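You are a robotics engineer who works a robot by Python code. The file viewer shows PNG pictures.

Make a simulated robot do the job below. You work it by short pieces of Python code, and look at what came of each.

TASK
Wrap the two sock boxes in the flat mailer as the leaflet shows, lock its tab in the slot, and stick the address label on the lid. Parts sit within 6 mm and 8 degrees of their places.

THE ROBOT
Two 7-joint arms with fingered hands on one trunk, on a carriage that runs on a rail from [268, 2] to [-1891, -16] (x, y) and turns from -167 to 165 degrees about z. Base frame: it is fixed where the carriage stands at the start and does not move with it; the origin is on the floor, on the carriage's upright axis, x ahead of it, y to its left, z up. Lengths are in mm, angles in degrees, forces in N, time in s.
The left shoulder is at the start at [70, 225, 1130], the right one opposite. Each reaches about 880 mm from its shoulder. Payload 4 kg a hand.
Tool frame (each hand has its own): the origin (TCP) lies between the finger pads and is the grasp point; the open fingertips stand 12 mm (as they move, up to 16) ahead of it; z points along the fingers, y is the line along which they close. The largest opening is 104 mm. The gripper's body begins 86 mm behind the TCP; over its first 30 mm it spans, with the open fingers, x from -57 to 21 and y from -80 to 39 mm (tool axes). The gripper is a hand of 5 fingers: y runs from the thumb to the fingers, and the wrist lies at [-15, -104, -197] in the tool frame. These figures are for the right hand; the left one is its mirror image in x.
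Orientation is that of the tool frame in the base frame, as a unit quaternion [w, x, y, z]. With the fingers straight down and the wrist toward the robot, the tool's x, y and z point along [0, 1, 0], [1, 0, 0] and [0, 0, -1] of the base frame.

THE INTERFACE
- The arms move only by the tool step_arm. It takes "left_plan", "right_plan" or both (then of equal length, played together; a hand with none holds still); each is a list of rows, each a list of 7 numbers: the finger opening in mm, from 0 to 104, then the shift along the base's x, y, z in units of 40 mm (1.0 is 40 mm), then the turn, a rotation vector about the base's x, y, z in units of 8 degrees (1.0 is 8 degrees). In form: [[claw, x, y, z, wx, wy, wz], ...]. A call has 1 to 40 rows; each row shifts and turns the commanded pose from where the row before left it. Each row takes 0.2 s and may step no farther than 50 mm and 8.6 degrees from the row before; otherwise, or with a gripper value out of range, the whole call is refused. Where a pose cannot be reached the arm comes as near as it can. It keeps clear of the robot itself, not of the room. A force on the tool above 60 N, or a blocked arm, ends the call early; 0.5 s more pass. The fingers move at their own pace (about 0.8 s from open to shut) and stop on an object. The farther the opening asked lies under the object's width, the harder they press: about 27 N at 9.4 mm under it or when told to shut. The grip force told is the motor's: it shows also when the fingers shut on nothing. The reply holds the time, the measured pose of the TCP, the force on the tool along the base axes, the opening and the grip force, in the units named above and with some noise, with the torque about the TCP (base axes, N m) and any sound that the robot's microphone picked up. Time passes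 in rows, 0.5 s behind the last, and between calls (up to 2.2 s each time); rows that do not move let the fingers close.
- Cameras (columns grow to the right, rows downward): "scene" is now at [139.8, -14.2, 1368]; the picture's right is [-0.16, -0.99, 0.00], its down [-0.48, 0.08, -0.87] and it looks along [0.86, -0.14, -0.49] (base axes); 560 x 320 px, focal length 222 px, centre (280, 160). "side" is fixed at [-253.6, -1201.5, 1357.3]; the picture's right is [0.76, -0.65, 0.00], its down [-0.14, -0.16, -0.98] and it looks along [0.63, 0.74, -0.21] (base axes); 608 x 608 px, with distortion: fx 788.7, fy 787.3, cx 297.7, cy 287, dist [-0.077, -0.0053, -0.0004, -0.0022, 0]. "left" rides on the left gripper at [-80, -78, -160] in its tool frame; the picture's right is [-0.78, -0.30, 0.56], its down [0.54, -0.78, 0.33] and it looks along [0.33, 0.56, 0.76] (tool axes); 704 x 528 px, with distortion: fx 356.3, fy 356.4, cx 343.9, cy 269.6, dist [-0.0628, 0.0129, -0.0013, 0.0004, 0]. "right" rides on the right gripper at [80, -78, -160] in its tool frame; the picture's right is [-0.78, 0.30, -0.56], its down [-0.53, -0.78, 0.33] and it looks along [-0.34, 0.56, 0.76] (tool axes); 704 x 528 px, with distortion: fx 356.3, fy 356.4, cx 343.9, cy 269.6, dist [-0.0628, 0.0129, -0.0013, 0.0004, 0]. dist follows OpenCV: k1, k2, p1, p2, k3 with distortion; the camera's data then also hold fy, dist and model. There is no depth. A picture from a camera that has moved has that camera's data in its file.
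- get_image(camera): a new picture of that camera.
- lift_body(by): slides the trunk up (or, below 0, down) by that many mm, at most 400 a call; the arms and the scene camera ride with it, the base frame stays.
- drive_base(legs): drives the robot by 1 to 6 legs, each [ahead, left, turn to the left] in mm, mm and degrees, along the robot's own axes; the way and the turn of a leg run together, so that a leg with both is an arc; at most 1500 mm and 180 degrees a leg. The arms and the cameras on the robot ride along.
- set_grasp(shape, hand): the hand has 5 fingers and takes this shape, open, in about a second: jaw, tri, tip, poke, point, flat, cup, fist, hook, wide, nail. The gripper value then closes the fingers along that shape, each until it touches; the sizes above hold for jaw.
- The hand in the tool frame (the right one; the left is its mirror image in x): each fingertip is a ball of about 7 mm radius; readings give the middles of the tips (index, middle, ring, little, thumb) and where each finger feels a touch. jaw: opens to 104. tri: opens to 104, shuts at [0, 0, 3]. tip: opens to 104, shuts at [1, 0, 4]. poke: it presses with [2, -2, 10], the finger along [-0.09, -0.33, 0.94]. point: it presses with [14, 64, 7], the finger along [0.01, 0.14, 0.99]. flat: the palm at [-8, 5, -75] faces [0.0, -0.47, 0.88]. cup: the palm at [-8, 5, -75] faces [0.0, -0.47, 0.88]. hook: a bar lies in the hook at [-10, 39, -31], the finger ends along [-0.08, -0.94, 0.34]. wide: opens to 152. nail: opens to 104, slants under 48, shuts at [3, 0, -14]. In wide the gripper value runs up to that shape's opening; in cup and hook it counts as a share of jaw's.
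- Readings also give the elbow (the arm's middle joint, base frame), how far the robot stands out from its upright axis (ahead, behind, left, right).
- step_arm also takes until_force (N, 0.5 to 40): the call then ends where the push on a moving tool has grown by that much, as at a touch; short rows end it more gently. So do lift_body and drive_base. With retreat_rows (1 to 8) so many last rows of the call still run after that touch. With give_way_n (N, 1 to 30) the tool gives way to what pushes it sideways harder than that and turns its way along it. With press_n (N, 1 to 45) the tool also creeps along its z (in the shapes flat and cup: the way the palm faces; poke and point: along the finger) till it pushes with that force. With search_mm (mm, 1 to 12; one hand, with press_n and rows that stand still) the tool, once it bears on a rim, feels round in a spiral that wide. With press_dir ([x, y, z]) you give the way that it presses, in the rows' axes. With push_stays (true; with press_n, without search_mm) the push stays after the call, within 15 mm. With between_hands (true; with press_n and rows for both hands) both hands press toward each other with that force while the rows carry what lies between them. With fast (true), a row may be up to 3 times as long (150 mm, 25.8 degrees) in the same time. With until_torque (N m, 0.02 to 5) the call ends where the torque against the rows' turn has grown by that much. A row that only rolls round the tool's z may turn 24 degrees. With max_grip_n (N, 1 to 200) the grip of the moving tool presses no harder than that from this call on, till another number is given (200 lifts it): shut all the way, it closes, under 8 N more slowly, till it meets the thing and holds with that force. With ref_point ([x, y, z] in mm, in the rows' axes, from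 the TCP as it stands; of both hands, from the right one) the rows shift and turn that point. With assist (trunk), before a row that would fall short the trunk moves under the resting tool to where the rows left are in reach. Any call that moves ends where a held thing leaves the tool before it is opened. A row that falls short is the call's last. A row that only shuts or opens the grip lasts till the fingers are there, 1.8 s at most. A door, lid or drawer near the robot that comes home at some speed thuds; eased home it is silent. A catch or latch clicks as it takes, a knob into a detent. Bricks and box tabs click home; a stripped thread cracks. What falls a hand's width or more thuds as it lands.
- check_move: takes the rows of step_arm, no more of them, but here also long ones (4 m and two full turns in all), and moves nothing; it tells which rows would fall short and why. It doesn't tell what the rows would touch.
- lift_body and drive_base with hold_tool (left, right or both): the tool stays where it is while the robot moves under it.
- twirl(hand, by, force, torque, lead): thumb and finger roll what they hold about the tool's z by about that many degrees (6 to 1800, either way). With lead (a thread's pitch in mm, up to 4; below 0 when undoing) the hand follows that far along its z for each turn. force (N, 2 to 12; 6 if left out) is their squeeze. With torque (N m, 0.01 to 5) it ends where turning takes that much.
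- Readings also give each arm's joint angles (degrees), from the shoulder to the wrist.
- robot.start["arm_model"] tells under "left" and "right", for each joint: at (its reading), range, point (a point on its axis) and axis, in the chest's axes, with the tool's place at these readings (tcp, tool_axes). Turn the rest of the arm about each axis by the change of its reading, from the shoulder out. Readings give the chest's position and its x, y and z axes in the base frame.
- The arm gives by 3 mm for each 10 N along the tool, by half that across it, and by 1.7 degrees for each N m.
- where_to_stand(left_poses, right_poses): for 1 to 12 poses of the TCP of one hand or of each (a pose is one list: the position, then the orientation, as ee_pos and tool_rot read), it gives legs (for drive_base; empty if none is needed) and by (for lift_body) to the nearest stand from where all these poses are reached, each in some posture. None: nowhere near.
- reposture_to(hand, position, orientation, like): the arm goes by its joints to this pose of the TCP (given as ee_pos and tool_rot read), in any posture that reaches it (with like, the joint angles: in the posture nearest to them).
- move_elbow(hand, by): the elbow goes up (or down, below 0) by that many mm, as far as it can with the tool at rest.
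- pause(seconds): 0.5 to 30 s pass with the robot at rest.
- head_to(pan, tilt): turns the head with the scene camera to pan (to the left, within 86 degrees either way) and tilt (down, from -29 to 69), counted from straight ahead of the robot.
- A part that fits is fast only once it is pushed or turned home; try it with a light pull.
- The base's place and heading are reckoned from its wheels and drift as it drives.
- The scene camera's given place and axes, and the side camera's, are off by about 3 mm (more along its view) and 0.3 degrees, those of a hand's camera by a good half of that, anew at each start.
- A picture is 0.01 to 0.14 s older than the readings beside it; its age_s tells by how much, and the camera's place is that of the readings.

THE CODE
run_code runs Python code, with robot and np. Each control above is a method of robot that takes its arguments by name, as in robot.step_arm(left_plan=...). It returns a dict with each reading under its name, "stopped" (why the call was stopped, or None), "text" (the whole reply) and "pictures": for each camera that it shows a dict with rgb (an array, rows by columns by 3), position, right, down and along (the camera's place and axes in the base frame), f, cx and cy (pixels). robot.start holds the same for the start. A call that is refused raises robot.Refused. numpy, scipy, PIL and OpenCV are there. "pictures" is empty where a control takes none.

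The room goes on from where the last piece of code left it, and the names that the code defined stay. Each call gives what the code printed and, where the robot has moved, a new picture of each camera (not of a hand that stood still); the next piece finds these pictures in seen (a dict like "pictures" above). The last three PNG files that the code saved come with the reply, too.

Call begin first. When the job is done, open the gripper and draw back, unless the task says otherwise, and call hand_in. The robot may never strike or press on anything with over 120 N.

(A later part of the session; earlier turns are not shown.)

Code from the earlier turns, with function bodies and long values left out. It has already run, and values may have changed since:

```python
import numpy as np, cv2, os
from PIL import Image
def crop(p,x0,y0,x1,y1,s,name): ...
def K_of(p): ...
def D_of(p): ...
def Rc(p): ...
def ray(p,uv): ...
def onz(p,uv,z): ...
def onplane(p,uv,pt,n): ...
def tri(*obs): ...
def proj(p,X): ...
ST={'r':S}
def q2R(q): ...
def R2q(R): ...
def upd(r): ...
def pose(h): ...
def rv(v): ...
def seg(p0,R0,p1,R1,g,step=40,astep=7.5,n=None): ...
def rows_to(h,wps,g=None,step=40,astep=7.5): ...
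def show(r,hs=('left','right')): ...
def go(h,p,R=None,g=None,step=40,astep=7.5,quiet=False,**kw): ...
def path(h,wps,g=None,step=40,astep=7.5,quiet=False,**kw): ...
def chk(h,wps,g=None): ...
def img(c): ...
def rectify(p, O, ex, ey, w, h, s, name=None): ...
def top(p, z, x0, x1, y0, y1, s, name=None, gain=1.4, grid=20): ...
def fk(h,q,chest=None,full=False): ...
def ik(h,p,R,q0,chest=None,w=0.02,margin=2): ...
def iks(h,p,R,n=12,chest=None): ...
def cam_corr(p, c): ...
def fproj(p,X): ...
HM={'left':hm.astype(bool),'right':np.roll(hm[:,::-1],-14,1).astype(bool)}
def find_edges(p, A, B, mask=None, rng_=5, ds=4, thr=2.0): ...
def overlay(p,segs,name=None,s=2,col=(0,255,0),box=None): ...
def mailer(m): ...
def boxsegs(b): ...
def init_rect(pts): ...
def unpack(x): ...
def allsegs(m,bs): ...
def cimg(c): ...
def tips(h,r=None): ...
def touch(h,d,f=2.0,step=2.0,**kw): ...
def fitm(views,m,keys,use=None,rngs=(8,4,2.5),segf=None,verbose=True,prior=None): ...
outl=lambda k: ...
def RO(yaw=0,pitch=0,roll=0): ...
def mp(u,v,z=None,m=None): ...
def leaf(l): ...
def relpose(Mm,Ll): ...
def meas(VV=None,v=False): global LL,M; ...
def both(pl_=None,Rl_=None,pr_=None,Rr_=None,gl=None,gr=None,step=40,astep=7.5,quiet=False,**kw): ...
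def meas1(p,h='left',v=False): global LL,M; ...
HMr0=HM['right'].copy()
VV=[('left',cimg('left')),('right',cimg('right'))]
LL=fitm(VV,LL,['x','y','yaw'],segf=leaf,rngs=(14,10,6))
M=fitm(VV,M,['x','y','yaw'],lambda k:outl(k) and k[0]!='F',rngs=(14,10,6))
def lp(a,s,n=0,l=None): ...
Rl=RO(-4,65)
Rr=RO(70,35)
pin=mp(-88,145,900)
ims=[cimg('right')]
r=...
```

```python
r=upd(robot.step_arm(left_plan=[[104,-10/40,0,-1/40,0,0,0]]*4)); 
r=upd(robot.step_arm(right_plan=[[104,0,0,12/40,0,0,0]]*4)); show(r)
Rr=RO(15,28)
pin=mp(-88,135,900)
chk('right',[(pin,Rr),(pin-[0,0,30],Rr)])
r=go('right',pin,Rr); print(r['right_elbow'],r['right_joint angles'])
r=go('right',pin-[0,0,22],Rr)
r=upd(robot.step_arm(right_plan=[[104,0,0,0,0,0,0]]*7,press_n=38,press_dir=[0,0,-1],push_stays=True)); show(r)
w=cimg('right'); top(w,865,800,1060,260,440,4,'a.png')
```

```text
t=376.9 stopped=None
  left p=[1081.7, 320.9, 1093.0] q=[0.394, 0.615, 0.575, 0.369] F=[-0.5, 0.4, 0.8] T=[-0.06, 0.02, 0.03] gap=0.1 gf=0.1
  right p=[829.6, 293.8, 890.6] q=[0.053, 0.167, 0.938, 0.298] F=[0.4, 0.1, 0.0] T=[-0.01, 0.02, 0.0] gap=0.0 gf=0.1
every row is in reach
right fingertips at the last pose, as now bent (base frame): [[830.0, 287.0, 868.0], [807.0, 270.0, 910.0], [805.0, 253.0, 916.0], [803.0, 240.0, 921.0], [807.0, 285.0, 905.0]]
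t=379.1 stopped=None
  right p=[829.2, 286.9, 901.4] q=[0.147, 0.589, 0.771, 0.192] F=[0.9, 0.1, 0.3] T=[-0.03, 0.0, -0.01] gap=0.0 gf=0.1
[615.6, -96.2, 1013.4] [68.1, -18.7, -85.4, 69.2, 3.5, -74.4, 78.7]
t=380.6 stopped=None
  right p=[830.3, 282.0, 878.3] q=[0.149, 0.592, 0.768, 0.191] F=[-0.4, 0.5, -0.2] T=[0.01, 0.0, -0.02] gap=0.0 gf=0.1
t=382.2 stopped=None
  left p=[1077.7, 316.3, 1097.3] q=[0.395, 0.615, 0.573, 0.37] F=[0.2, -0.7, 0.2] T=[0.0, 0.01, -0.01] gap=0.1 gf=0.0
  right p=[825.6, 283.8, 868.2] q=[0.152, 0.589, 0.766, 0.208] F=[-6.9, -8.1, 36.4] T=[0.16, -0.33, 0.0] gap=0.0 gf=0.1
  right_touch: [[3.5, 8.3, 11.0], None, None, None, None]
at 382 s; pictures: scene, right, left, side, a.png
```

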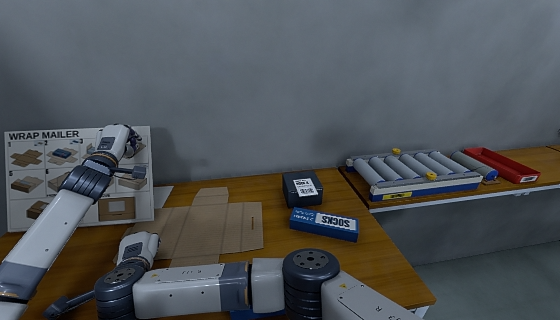

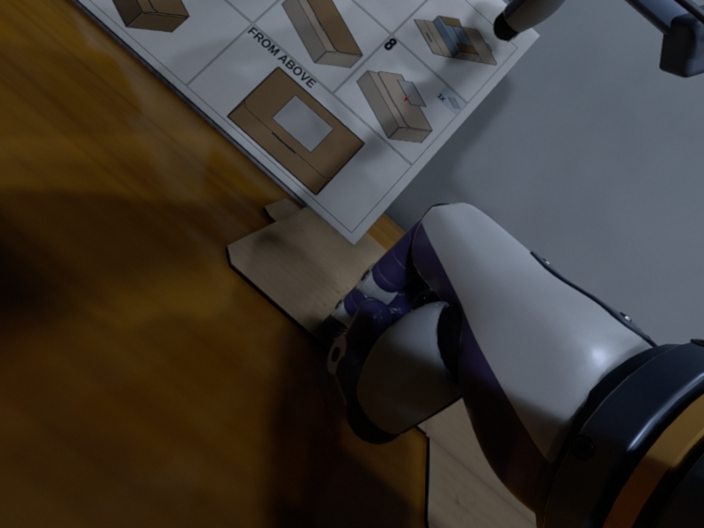

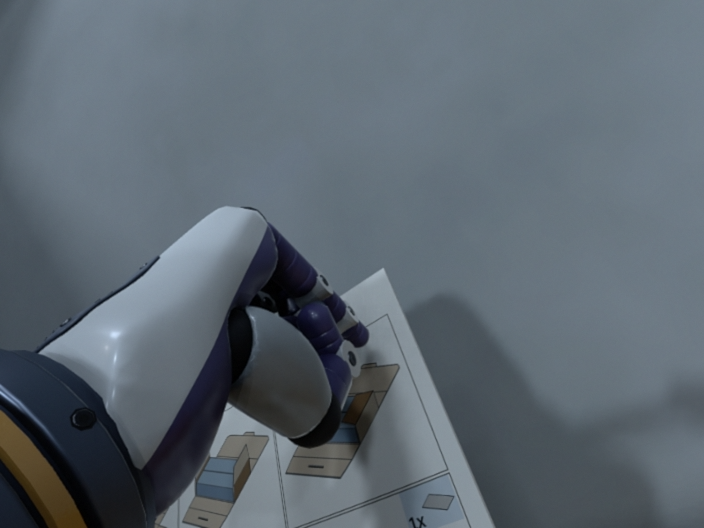

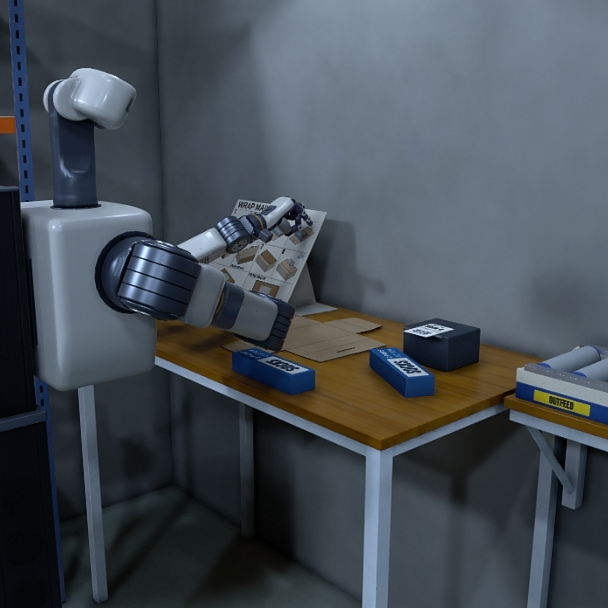

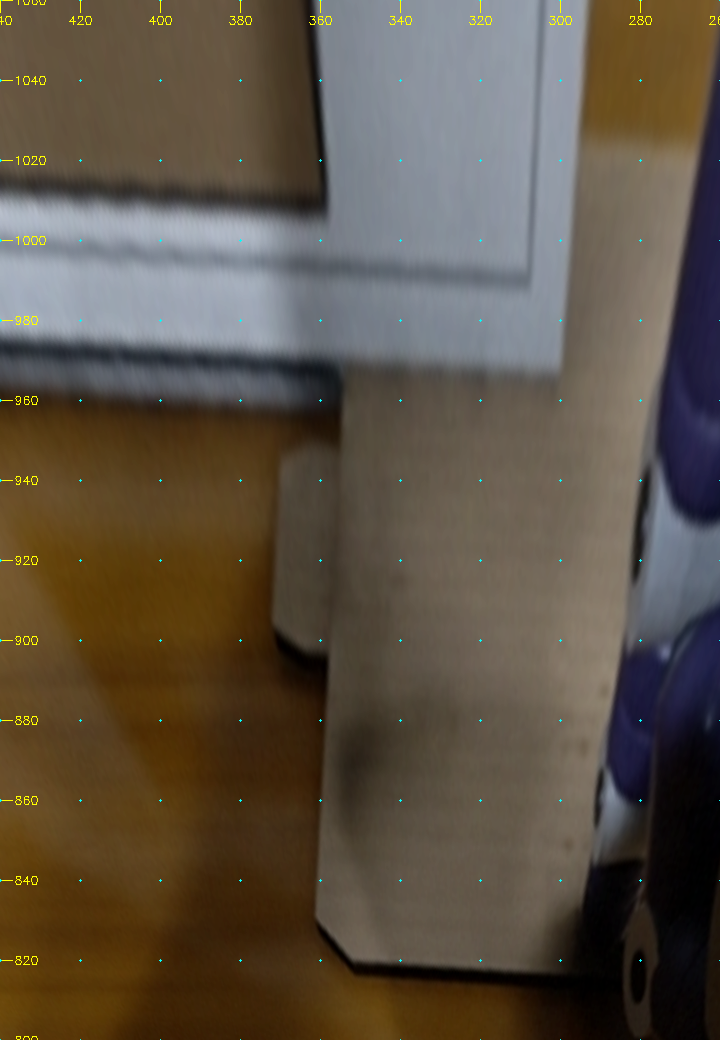

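```python
def tiltfit(p):
    def segf(d):
        R=rv([0,0,d['yaw']]); O=np.array([LL['x']+d['dx'],LL['y']+d['dy'],LL['z']]); piv=O+R@np.array([185,0,-3.5]); Rt=R@rv([0,d['t'],0])@R.T
        return {k:tuple(piv+Rt@(q-piv) for q in v) for k,v in leaf(dict(LL,x=O[0],y=O[1],yaw=d['yaw'])).items()}
    TF.update(fitm([('right',p)],TF,['dx','dy','yaw','t'],segf=segf,rngs=(6,3),verbose=False)); return [round(TF[k],1) for k in('dx','dy','yaw','t')]
TF=dict(dx=0,dy=0,yaw=LL['yaw'],t=0)
ims=[cimg('right')]; print(tiltfit(ims[0]))
for d in [12,10,8,6,6,6,6,-8,-8,-8,-8,-8,-14]:
    r=upd(robot.step_arm(left_plan=[[104,d/40,0,-0.15*d/40,0,0,0]]))
    ims.append(cimg('right'))
    print(d,r['stopped'],r['left_ee_pos'],r['left_wrist_force'],'|',r['right_ee_pos'],r['right_wrist_force'],tiltfit(ims[-1]))
    if np.linalg.norm(r['left_wrist_force'])>48 or r['stopped']: break
Image.fromarray(np.hstack([cv2.resize(np.clip(p['rgb'][130:330,200:400]*1.6,0,255).astype('u1'),None,fx=2.4,fy=2.4,interpolation=cv2.INTER_CUBIC) for p in (ims[0],ims[min(7,len(ims)-1)],ims[-1])])).save('a.png')
```

```text
[-6.1, 2.1, -3.8, 1.5]
12 None [1088.5, 316.4, 1096.8] [-1.8, -0.5, 1.6] | [825.2, 283.8, 867.9] [-5.1, -6.6, 37.0] [-6.4, 2.7, -3.7, 1.7]
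10 None [1093.2, 317.2, 1101.4] [-12.1, 1.2, 5.6] | [825.4, 280.4, 869.6] [-0.2, -8.2, 36.4] [-13.6, 2.9, -3.9, 3.3]
8 None [1097.1, 318.8, 1103.3] [-18.7, 1.1, 9.4] | [823.4, 283.5, 869.3] [-0.1, -3.0, 34.5] [-4.6, 2.0, -3.6, 2.3]
6 None [1100.0, 317.9, 1105.5] [-27.6, 0.6, 7.3] | [823.3, 283.4, 869.5] [4.7, -1.5, 35.3] [3.6, 0.5, -3.7, 1.7]
6 None [1109.2, 317.9, 1101.2] [-20.7, -0.3, 5.4] | [826.1, 282.9, 869.6] [5.9, -2.4, 41.0] [16.3, -0.7, -3.0, -1.1]
6 None [1115.9, 317.6, 1106.0] [-21.8, 0.6, 11.2] | [826.3, 283.0, 869.2] [9.8, -0.2, 37.9] [24.5, -3.0, -2.2, -3.0]
6 None [1118.8, 317.7, 1108.8] [-22.1, 1.0, 18.3] | [826.1, 282.9, 869.1] [10.0, 0.0, 36.8] [30.4, -2.7, -2.2, -4.1]
-8 None [1114.6, 317.4, 1106.9] [-13.8, -0.4, 13.5] | [827.8, 282.4, 868.4] [7.0, -2.0, 39.4] [30.9, -3.9, -1.8, -4.1]
-8 None [1107.8, 319.0, 1106.0] [-10.3, 1.7, 13.5] | [827.3, 282.6, 868.7] [7.5, 0.7, 39.8] [15.5, -2.0, -2.1, -2.0]
-8 None [1103.9, 318.4, 1099.7] [-8.4, -0.6, 6.0] | [829.0, 282.9, 869.7] [8.0, -0.9, 39.7] [19.8, -3.9, -2.0, -2.5]
-8 None [1098.4, 318.6, 1095.0] [-3.0, -0.6, 1.9] | [828.7, 283.8, 869.4] [5.3, -1.1, 41.3] [25.0, -2.5, -2.0, -3.8]
-8 None [1092.9, 319.8, 1095.8] [-0.2, -0.1, 0.4] | [829.7, 282.5, 870.7] [7.0, 0.7, 39.4] [13.4, -3.0, -2.3, -2.5]
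-14 None [1080.3, 321.5, 1097.1] [-0.1, 0.0, -0.3] | [829.3, 282.6, 870.7] [5.1, 0.2, 40.1] [12.6, -2.4, -2.3, -2.4]
at 394 s; pictures: scene, right, left, side, a.png
```

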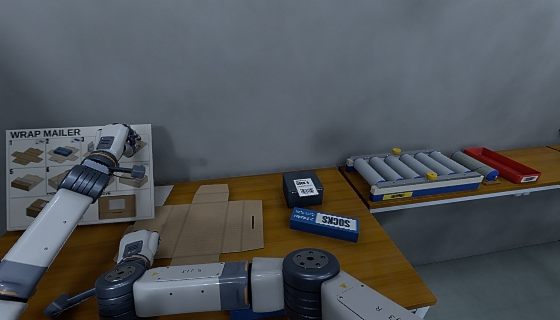

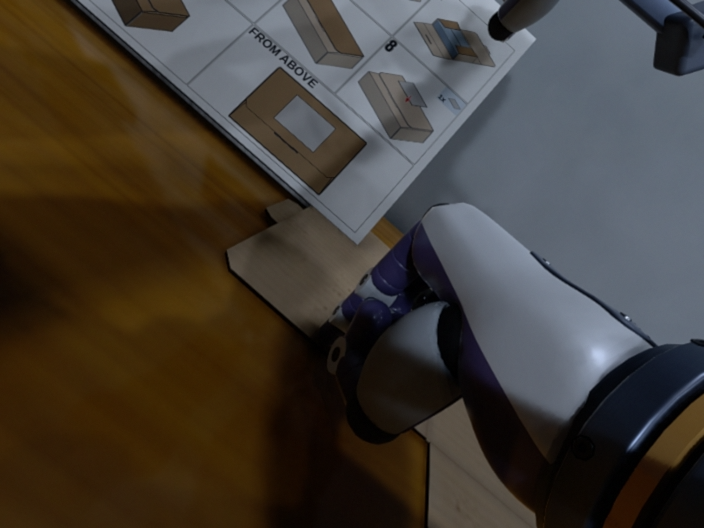

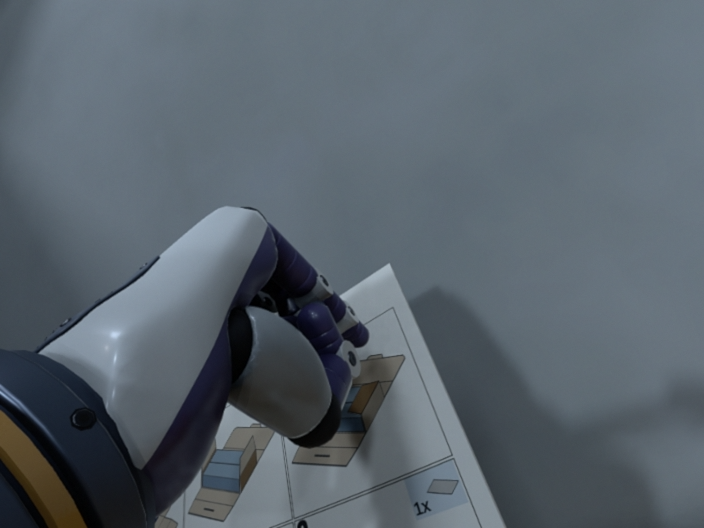

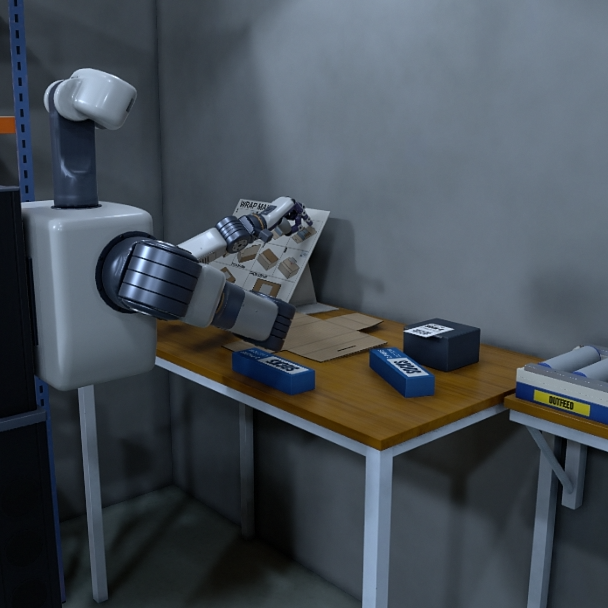

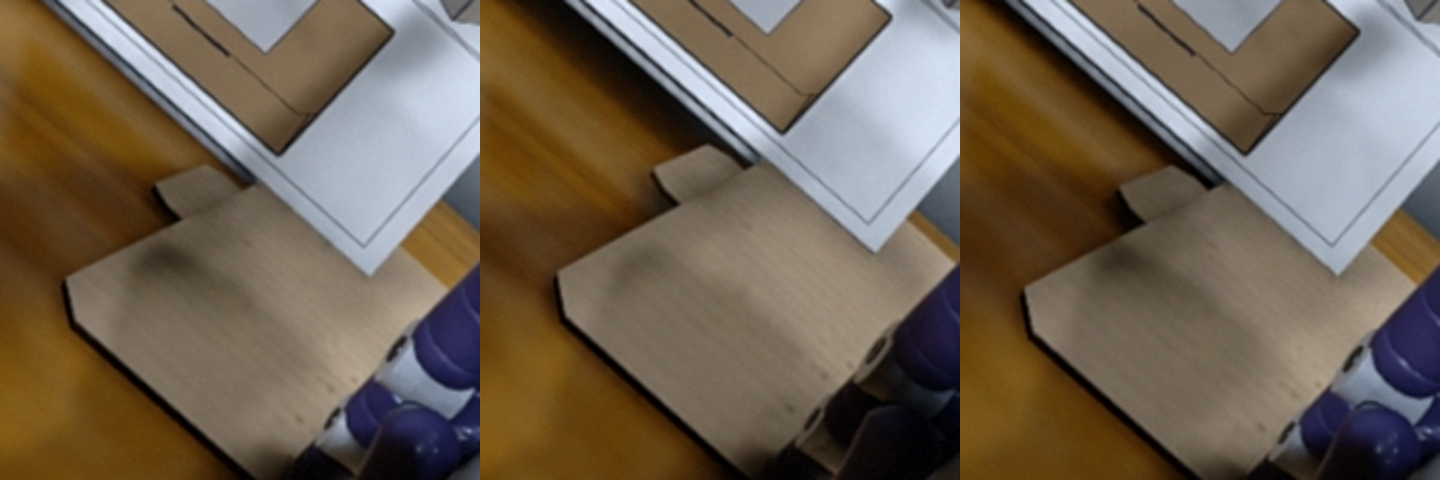

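```python
def gap(p,show_=False):
    # distance from the tab's far edge to the board's lower edge, in a plane at z=866
    y0,y1,x0,x1,s=270,400,860,1040,4
    o=rectify(p,(x1,y1,866),(0,-1,0),(-1,0,0),y1-y0,x1-x0,s).astype(float)
    rb=o[...,0]-o[...,2]; g=o.mean(-1); sat=rb/(g+5)
    X=x1-(np.arange(o.shape[0])+.5)/s; Y=y1-(np.arange(o.shape[1])+.5)/s
    return o,sat,X,Y
r=upd(robot.step_arm(right_plan=[[104,0,0,12/40,0,0,0]]*4))
Rr=RO(15,39)
p,_=pose('right')
r=go('right',(848,283,884),Rr); print(r['right_elbow'],r['right_joint angles'])
r=go('right',(848,283,874),Rr)
r=upd(robot.step_arm(right_plan=[[104,0,0,0,0,0,0]]*7,press_n=38,press_dir=[0,0,-1])); show(r,('right',)); print(r['right_fingertips'][0])
for i in range(4):
    r=upd(robot.step_arm(right_plan=[[104,-4/40,0,0,0,0,0]]+[[104,0,0,0,0,0,0]]*2,press_n=38,press_dir=[0,0,-1],push_stays=True)); show(r,('right',)); print(r['right_fingertips'][0])
    if r['right_wrist_force'][0]>15: break
w=cimg('right'); top(w,866,800,1060,260,440,4,'a.png')
```

```text
t=396.4 stopped=None
  right p=[848.2, 283.1, 883.5] q=[0.204, 0.574, 0.748, 0.265] F=[0.1, 0.0, 0.2] T=[-0.05, 0.03, -0.01] gap=0.0 gf=0.1
[608.6, -102.0, 995.4] [65.1, -17.5, -91.1, 67.0, -10.8, -70.0, 88.4]
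t=397.2 stopped=None
  right p=[848.7, 282.9, 874.4] q=[0.204, 0.573, 0.748, 0.265] F=[-0.2, 0.8, 1.0] T=[0.02, 0.03, 0.0] gap=0.0 gf=0.0
t=399.1 stopped=None
  right p=[841.6, 282.2, 864.1] q=[0.212, 0.569, 0.744, 0.281] F=[-7.6, -6.2, 32.3] T=[0.12, -0.36, -0.03] gap=0.0 gf=0.1
  right_touch: [[1.5, 6.7, 8.0], None, None, None, None]
[0.3, 8.7, 5.1]
t=400.3 stopped=None
  right p=[839.7, 282.3, 864.8] q=[0.213, 0.569, 0.742, 0.283] F=[-1.1, -2.4, 37.7] T=[0.17, -0.4, -0.04] gap=0.0 gf=0.1
  right_touch: [[0.5, 6.7, 8.3], None, None, None, None]
[0.3, 8.7, 5.1]
t=401.0 stopped=None
  right p=[839.3, 282.5, 865.1] q=[0.213, 0.569, 0.742, 0.283] F=[3.8, -1.7, 37.1] T=[0.12, -0.38, -0.06] gap=0.0 gf=0.2
  right_touch: [[2.0, 7.0, 7.9], None, None, None, None]
[0.3, 8.7, 5.1]
t=402.1 stopped=None
  right p=[838.0, 280.2, 863.9] q=[0.214, 0.569, 0.741, 0.283] F=[10.3, -0.1, 37.5] T=[0.13, -0.47, -0.04] gap=0.0 gf=0.1
  right_touch: [[0.0, 9.5, 8.5], None, None, None, None]
[0.6, 11.5, 6.2]
t=402.9 stopped=None
  right p=[834.9, 281.3, 862.4] q=[0.215, 0.57, 0.741, 0.282] F=[10.8, -0.4, 35.9] T=[0.14, -0.49, -0.06] gap=0.0 gf=0.1
  right_touch: [[0.5, 10.6, 9.2], None, None, None, None]
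[-0.5, 13.3, 5.6]
at 403 s; pictures: scene, right, side, a.png
```

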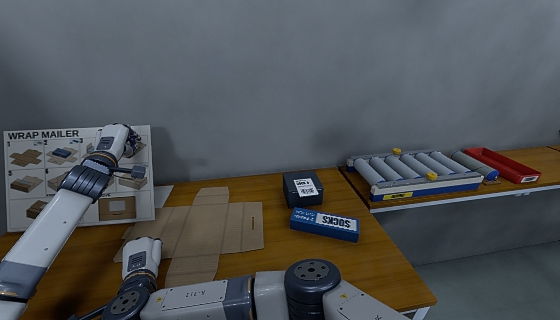

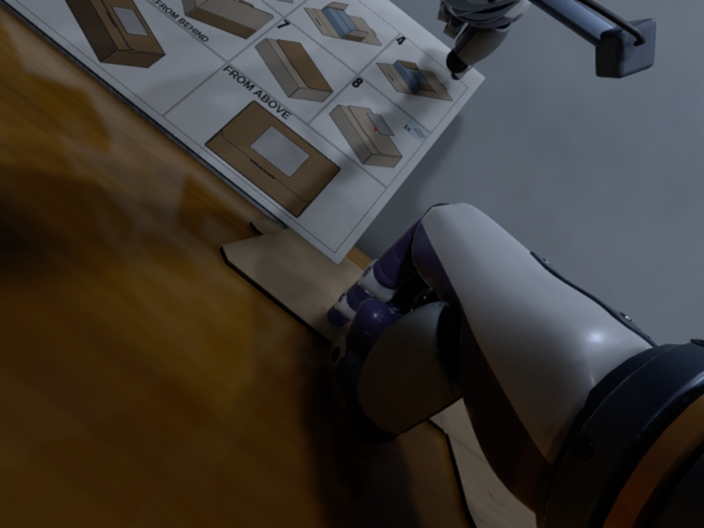

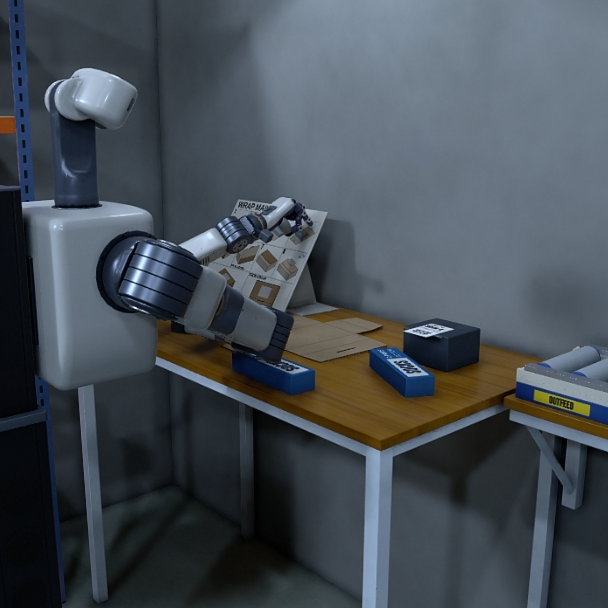

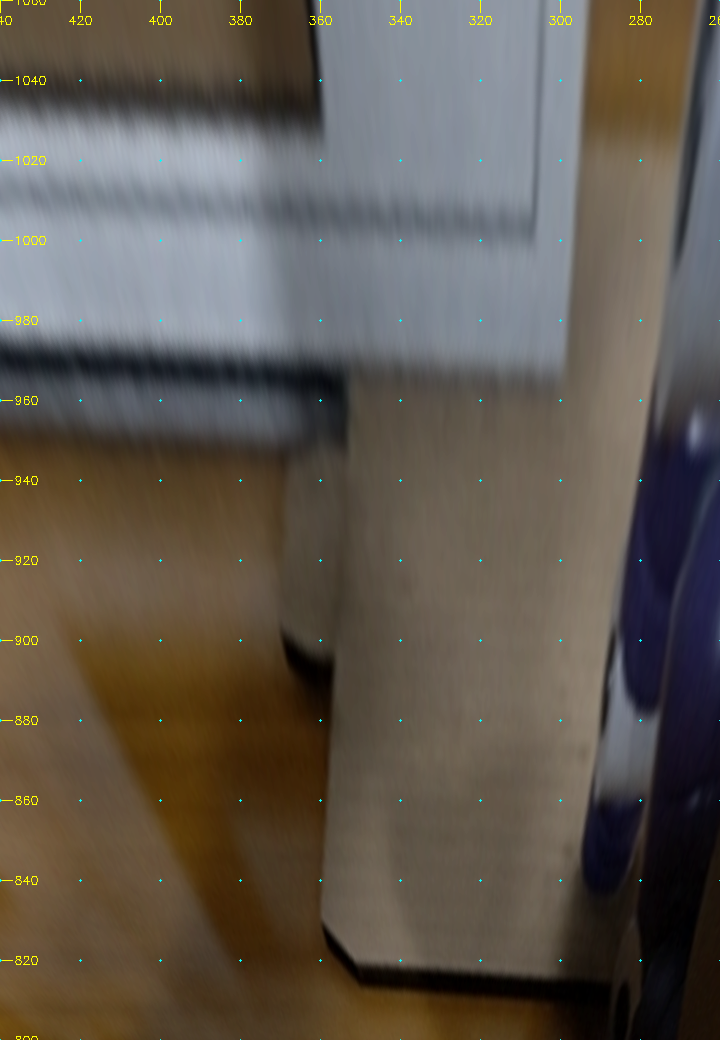

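```python
VP=(np.array([892,425,930.]),RO(-10,10))
def gauge_view():
    path('left',[(VP[0]+[0,0,60],VP[1]),VP],quiet=True); return cimg('left')
def tv(p): return cv2.cvtColor(rectify(p,(1060,420,866),(0,-1,0),(-1,0,0),160,220,5),cv2.COLOR_RGB2GRAY).astype('f4')
def sub(im,x0,x1,y0,y1): return im[int((1060-x1)*5):int((1060-x0)*5),int((420-y1)*5):int((420-y0)*5)]
def hp(im): return cv2.GaussianBlur(im,(0,0),1.5)-cv2.GaussianBlur(im,(0,0),10)
def locate(im,tpl):
    c=cv2.matchTemplate(im,tpl,cv2.TM_CCOEFF_NORMED); _,mx,_,(u,v)=cv2.minMaxLoc(c)
    f=lambda a,b,c_:0.5*(a-c_)/(a-2*b+c_)
    du=f(*c[v,u-1:u+2]) if 0<u<c.shape[1]-1 else 0; dv=f(*c[v-1:v+2,u]) if 0<v<c.shape[0]-1 else 0
    return np.array([1060-(v+dv)/5,420-(u+du)/5]),mx
g0=gauge_view(); top(g0,866,840,1060,260,420,5,'a.png')
```

```text
at 406 s; pictures: scene, left, side, a.png
```

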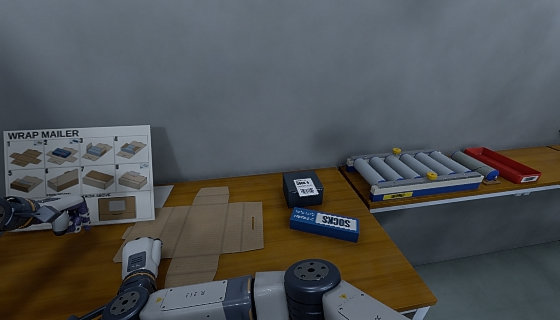

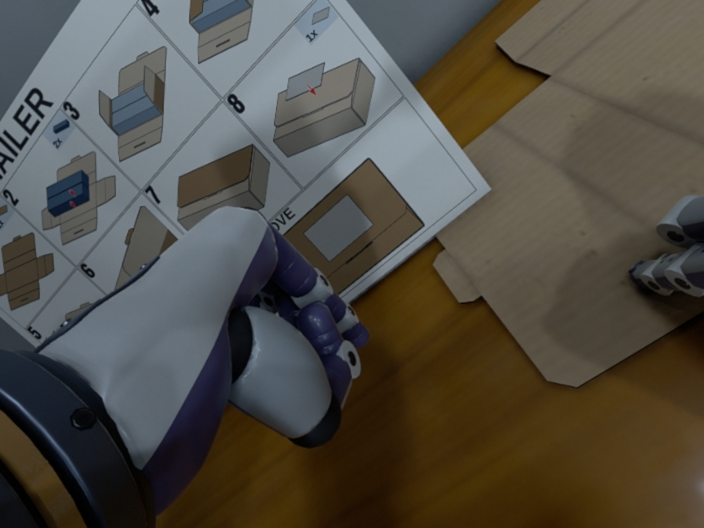

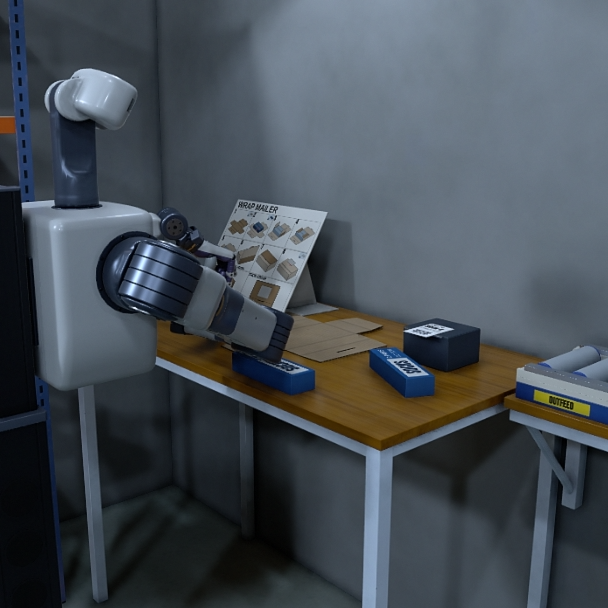

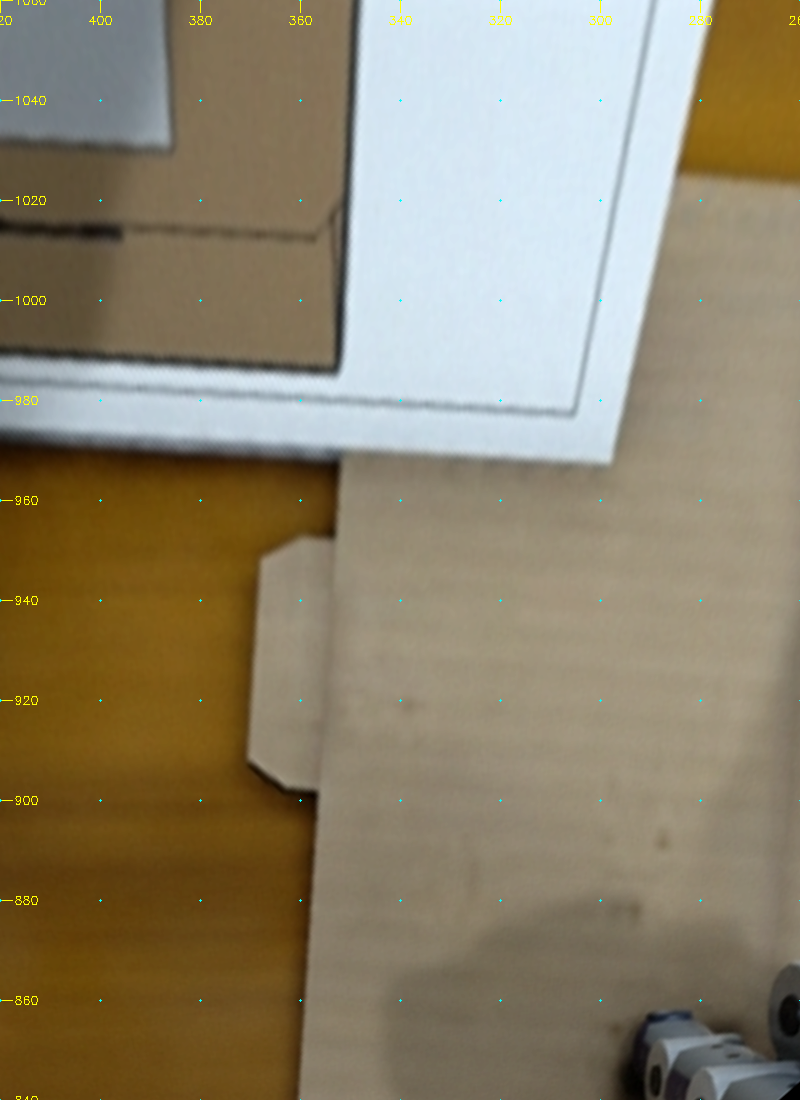

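```python
H0=hp(tv(g0)); T_tab=sub(H0,896,958,340,378).copy(); T_lf=sub(H0,974,1000,300,380).copy()
def gauge(p):
    H=hp(tv(p)); a,sa=locate(H,T_tab); b,sb=locate(H,T_lf)
    d=(b-np.array([1000,380]))-(a-np.array([958,378]))
    print('t %.0f gap %.2f  dy %.2f | tab shift'%(ST['r']['time_s'],17+d[0],d[1]),a-[958,378],'leaflet shift',b-[1000,380],round(sa,2),round(sb,2)); return 17+d[0]
gauge(g0)
Rl=RO(-4,65)
def to_rock(x=1086):
    path('left',[((1020,330,1090),Rl),((x,320,1096),Rl)],quiet=True)
def rock(n,pre=14,amp=32,nr=2,dz=-0.1):
    R_=lambda d:[104,d/40,0,dz*d/40,0,0,0]
    upd(robot.step_arm(left_plan=[R_(pre)]))
    cyc=[R_(amp/nr)]*nr+[R_(0)]+[R_(-amp/nr)]*nr+[R_(0)]
    k=40//len(cyc)
    while n>0:
        r=upd(robot.step_arm(left_plan=cyc*min(n,k))); n-=k
        print(r['time_s'],r['stopped'],r['left_ee_pos'],r['left_wrist_force'],'|',r['right_ee_pos'],r['right_wrist_force'])
        if r['stopped']: break
    upd(robot.step_arm(left_plan=[R_(-pre/2-10)]*2))
to_rock(); rock(18)
path('left',[((1020,330,1090),Rl)],quiet=True); g1=gauge_view(); gauge(g1); top(g1,866,840,1060,260,420,5,'a.png')
```

```text
t 406 gap 17.00  dy 0.00 | tab shift [0. 0.] leaflet shift [0. 0.] 1.0 1.0
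418.0 None [1098.9, 320.3, 1090.2] [-1.2, -1.0, -0.5] | [832.0, 282.6, 862.3] [6.4, -1.7, 39.0]
425.7 None [1100.3, 320.4, 1091.8] [0.1, 0.6, 0.5] | [831.9, 282.6, 862.6] [5.3, -1.8, 39.4]
433.5 None [1101.3, 320.0, 1091.6] [-0.1, 0.8, 0.1] | [830.5, 281.5, 860.4] [3.6, -1.7, 40.3]
t 438 gap -61.72  dy 19.19 | tab shift [102.  -40.9] leaflet shift [ 23.3 -21.7] 0.46 0.66
at 438 s; pictures: scene, right, left, side, a.png
```

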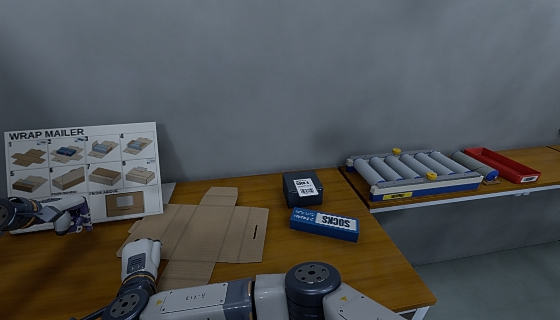

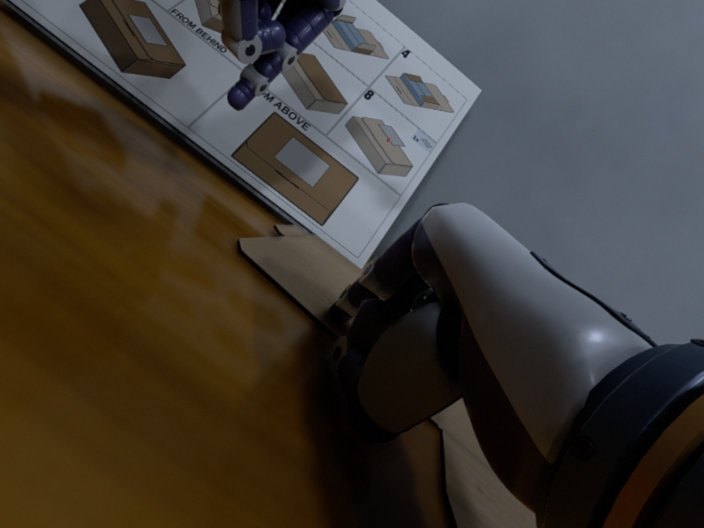

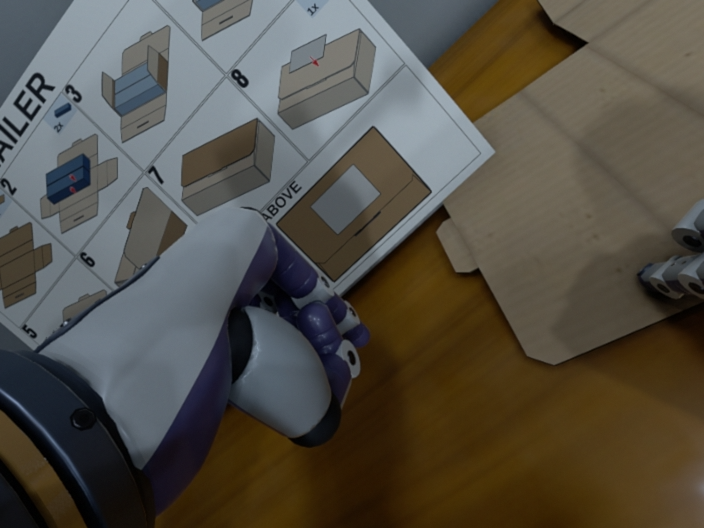

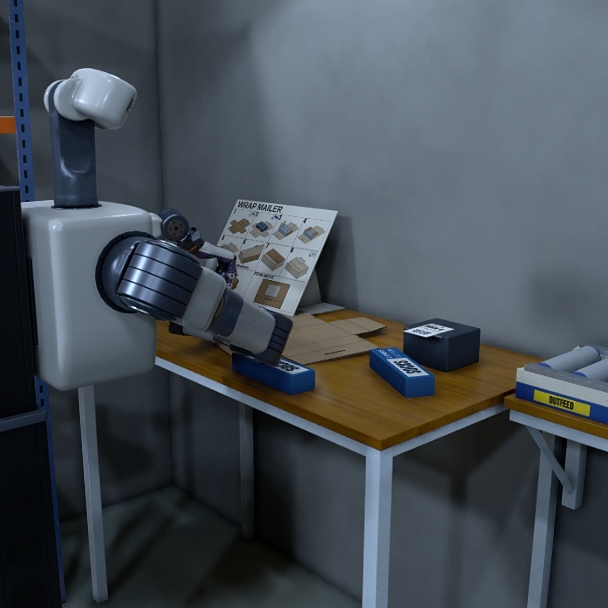

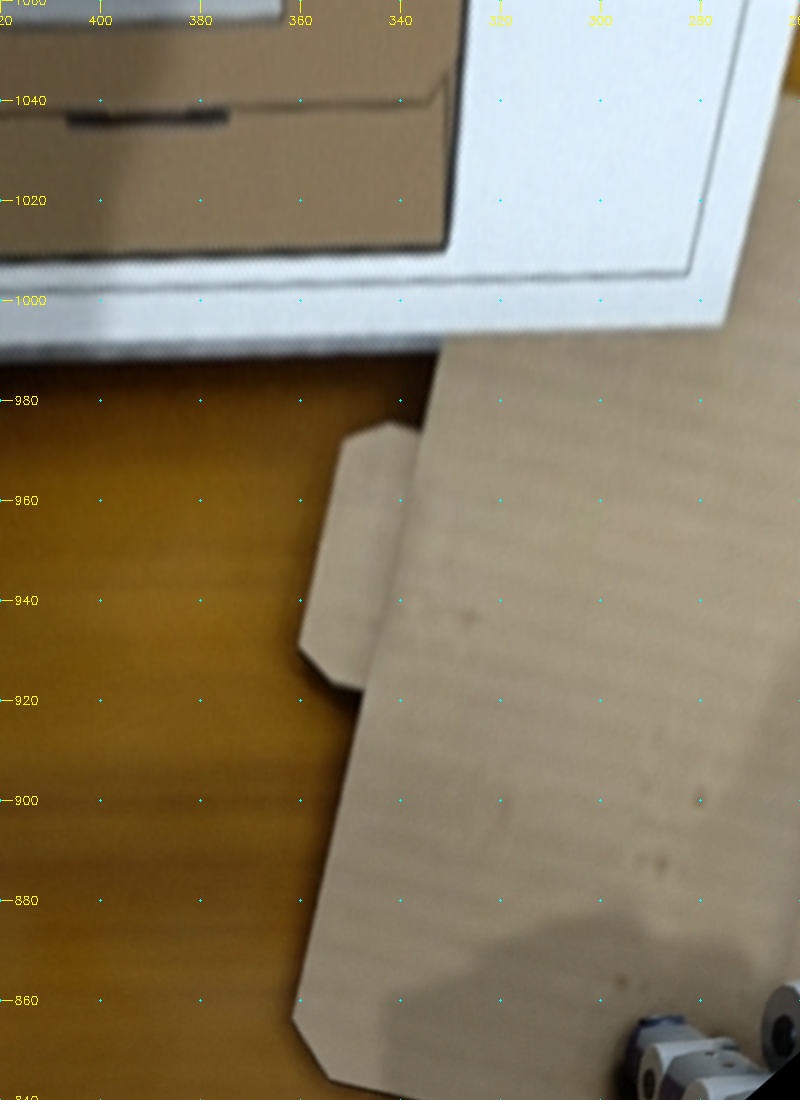

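```python
r=upd(robot.step_arm(right_plan=[[104,0,0,12/40,0,0,0]]*5)); show(r,('right',))
r=both((880,420,982),RO(-10,10),(820,30,1010),RO(60,15),quiet=True)
VV=[('left',cimg('left')),('right',cimg('right'))]
M.update(x=905,y=140,yaw=-11,aB=1,aB2=-1);LL.update(x=990,y=277,yaw=1.8)
LL=fitm(VV,LL,['x','y','yaw'],segf=leaf,rngs=(14,10,6)); M=fitm(VV,M,['x','y','yaw'],lambda k:outl(k) and k[0]!='F',rngs=(18,14,10,6))
meas(VV)
Image.fromarray(np.hstack([overlay(p,list(mailer(M).values())+list(leaf(LL).values()),s=1) for h,p in VV])).save('a.png')
top(VV[1][1],863,620,1200,-80,760,1.6,'b.png',grid=40)
```

```text
t=439.8 stopped=None
  right p=[832.5, 282.8, 898.4] q=[0.203, 0.572, 0.749, 0.266] F=[0.3, 0.6, -0.4] T=[0.02, 0.03, 0.03] gap=0.0 gf=0.0
{'x': 979.5, 'y': 275.2, 'yaw': 1.2} n 375 med 0.57
{'x': 888.0, 'y': 132.2, 'yaw': -13.3} n 223 med 0.26
t 441.9 depth 47.2 width 55.5 angle 14.31 | M [888.1, 132.5, -13.3, 0.6, -1.0] L [978.7, 275.2, 1.0]
at 442 s; pictures: scene, right, left, side, a.png, b.png
```

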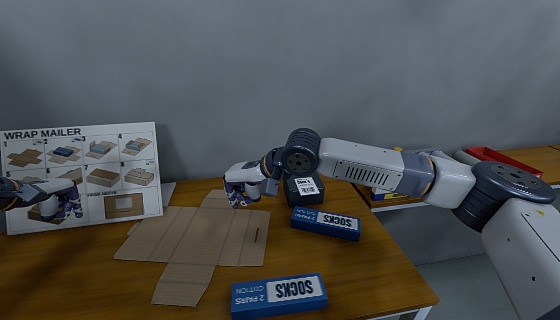

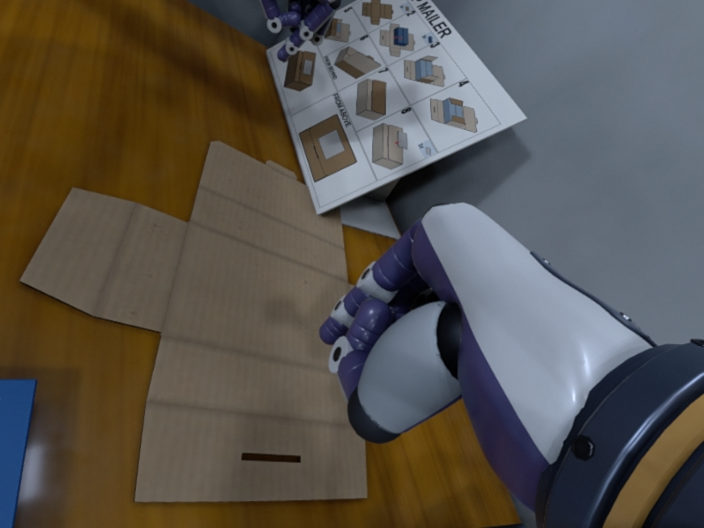

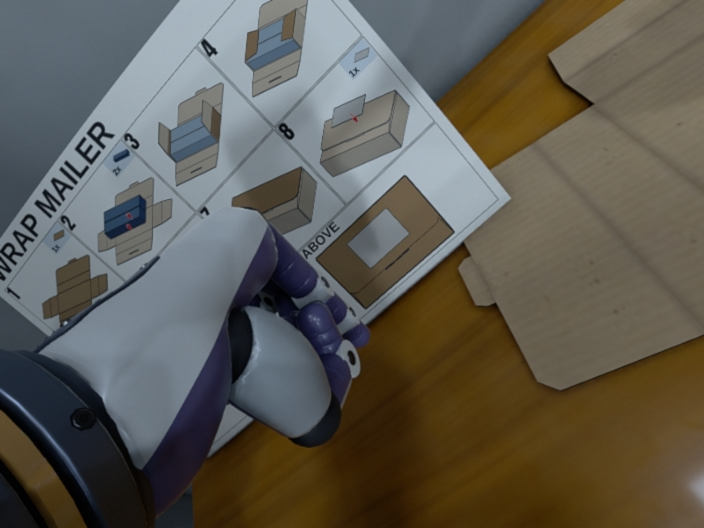

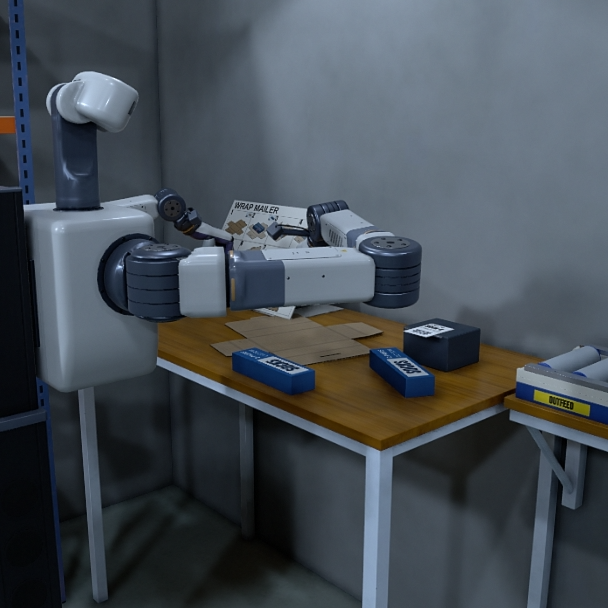

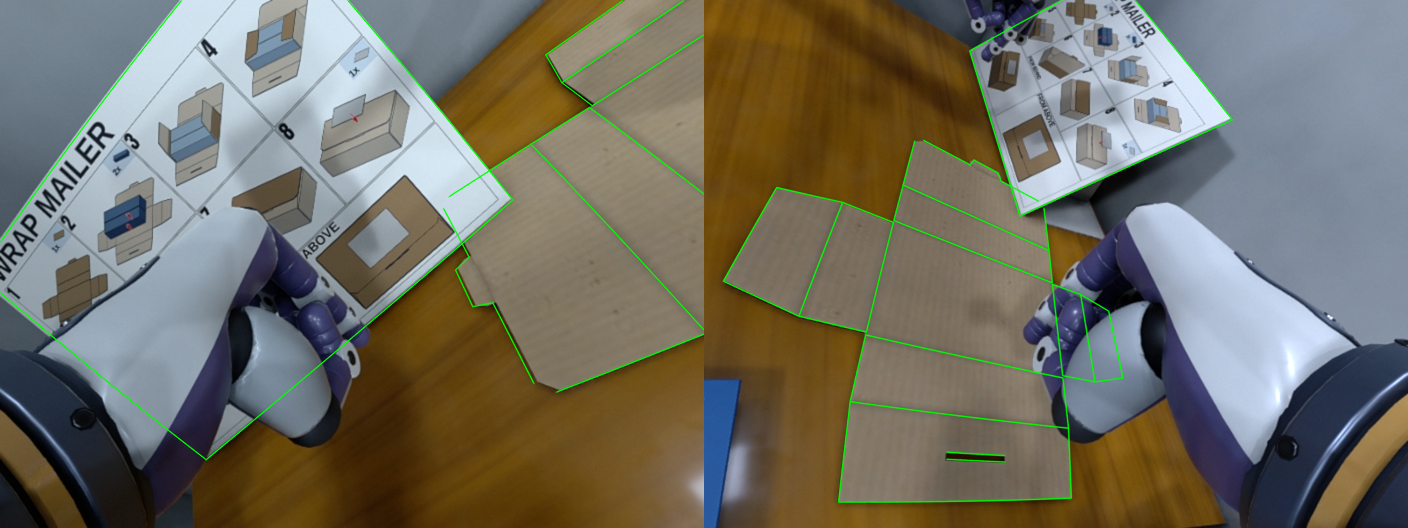

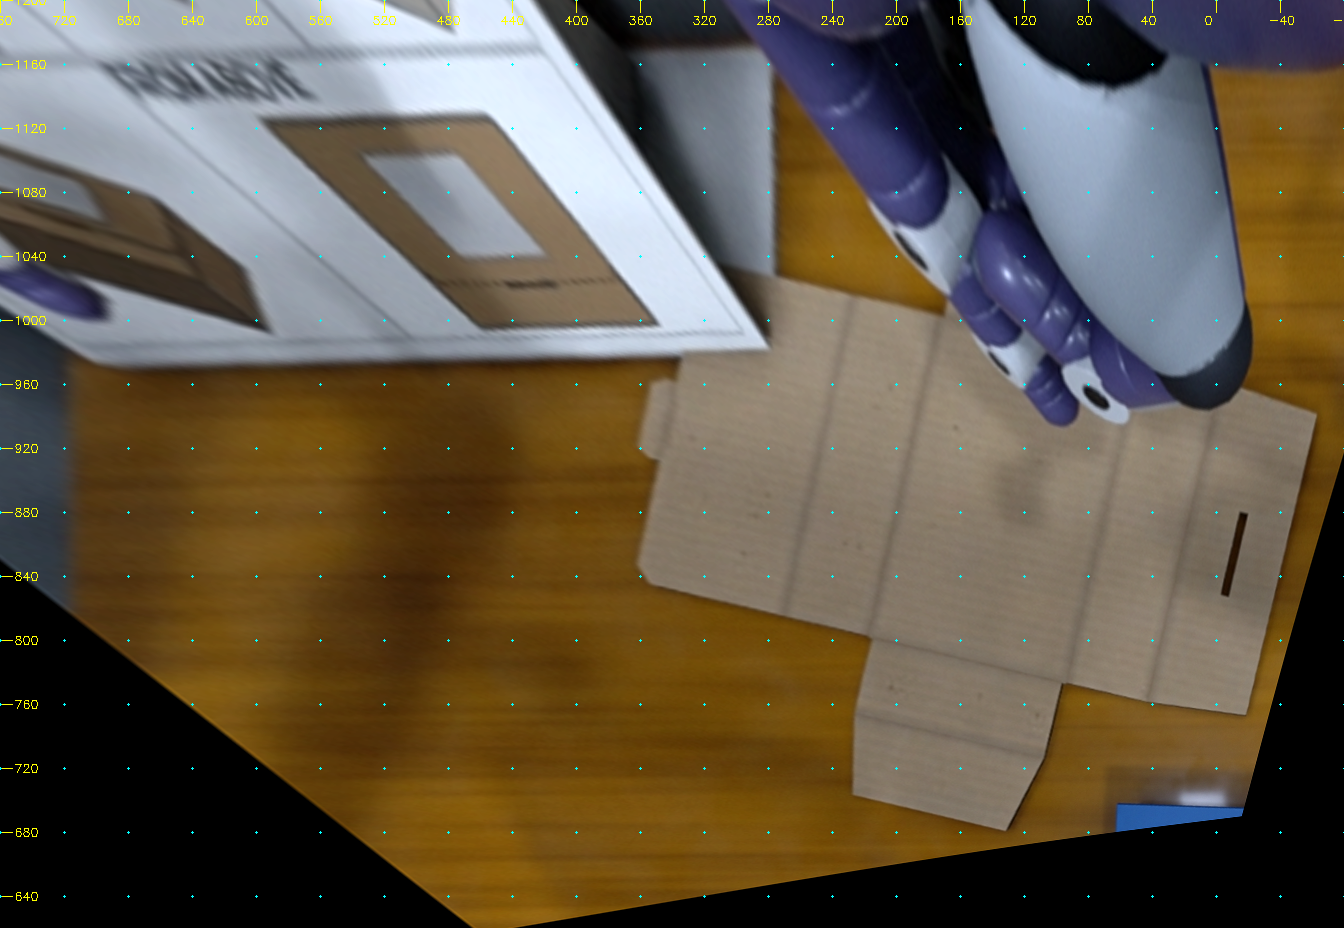

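```python
r=upd(robot.head_to(pan=15,tilt=35))
Rr=RO(60,36)
pin=mp(-84,203,900); print(pin)
rk=lp(30,265)+[-14,0,5]
r=both(rk+[-50,10,0],Rl,pin+[0,-40,20],Rr,quiet=True); print(r['left_elbow'],r['right_elbow'])
r=both(rk,Rl,pin-[0,0,25],Rr); print(r['left_elbow'],r['right_elbow'])
r=upd(robot.step_arm(right_plan=[[104,0,0,0,0,0,0]]*7,press_n=38,press_dir=[0,0,-1]))
r=upd(robot.step_arm(right_plan=[[104,-4/40,0,0,0,0,0]]*3+[[104,0,0,0,0,0,0]]*2,press_n=38,press_dir=[0,0,-1],push_stays=True)); show(r); print(r['right_fingertips'][0])
MS,LS=dict(M),dict(LL)
def smeas(save=None):
    global MS,LS
    p=img('scene'); VV=[('scene',p)]
    LS=fitm(VV,LS,['x','y','yaw'],segf=leaf,rngs=(5,3,2),verbose=False); MS=fitm(VV,MS,['x','y','yaw'],lambda k:outl(k) and k[0] in 'SN',rngs=(5,3,2),verbose=False)
    print('t',ST['r']['time_s'],relpose(MS,LS),'| M',[round(MS[k],1) for k in('x','y','yaw')],'L',[round(LS[k],1) for k in('x','y','yaw')])
    if save: overlay(p,list(mailer(MS).values())+list(leaf(LS).values()),save,s=3,box=(100,40,460,320))
smeas('a.png')
```

```text
[853.  349.3 900. ]
[536.6, 450.6, 986.8] [642.7, -167.0, 1032.7]
t=447.0 stopped=None
  left p=[1099.2, 306.1, 1099.2] q=[0.391, 0.617, 0.576, 0.366] F=[-0.3, -0.7, 0.6] T=[-0.05, -0.01, 0.01] gap=0.1 gf=0.1
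  right p=[851.8, 349.4, 874.8] q=[0.079, 0.244, 0.919, 0.3] F=[0.4, 0.2, 0.2] T=[0.01, -0.02, 0.02] gap=0.0 gf=0.0
[579.4, 412.7, 998.6] [621.4, -114.2, 1013.2]
t=450.2 stopped=None
  left p=[1097.1, 302.8, 1102.0] q=[0.39, 0.618, 0.575, 0.367] F=[0.2, -0.7, -1.0] T=[0.02, 0.01, -0.01] gap=0.1 gf=0.1
  right p=[844.5, 343.7, 865.3] q=[0.086, 0.244, 0.913, 0.316] F=[11.5, -8.6, 37.3] T=[0.38, -0.19, -0.13] gap=0.0 gf=0.1
  right_touch: [[-0.4, 7.6, 7.9], None, None, None, None]
[1.4, 9.9, 6.3]
t 450.2 depth 39.6 width 46.6 angle 16.22 | M [889.2, 129.4, -13.3] L [989.4, 279.0, 2.9]
at 450 s; pictures: scene, right, left, side, a.png
```

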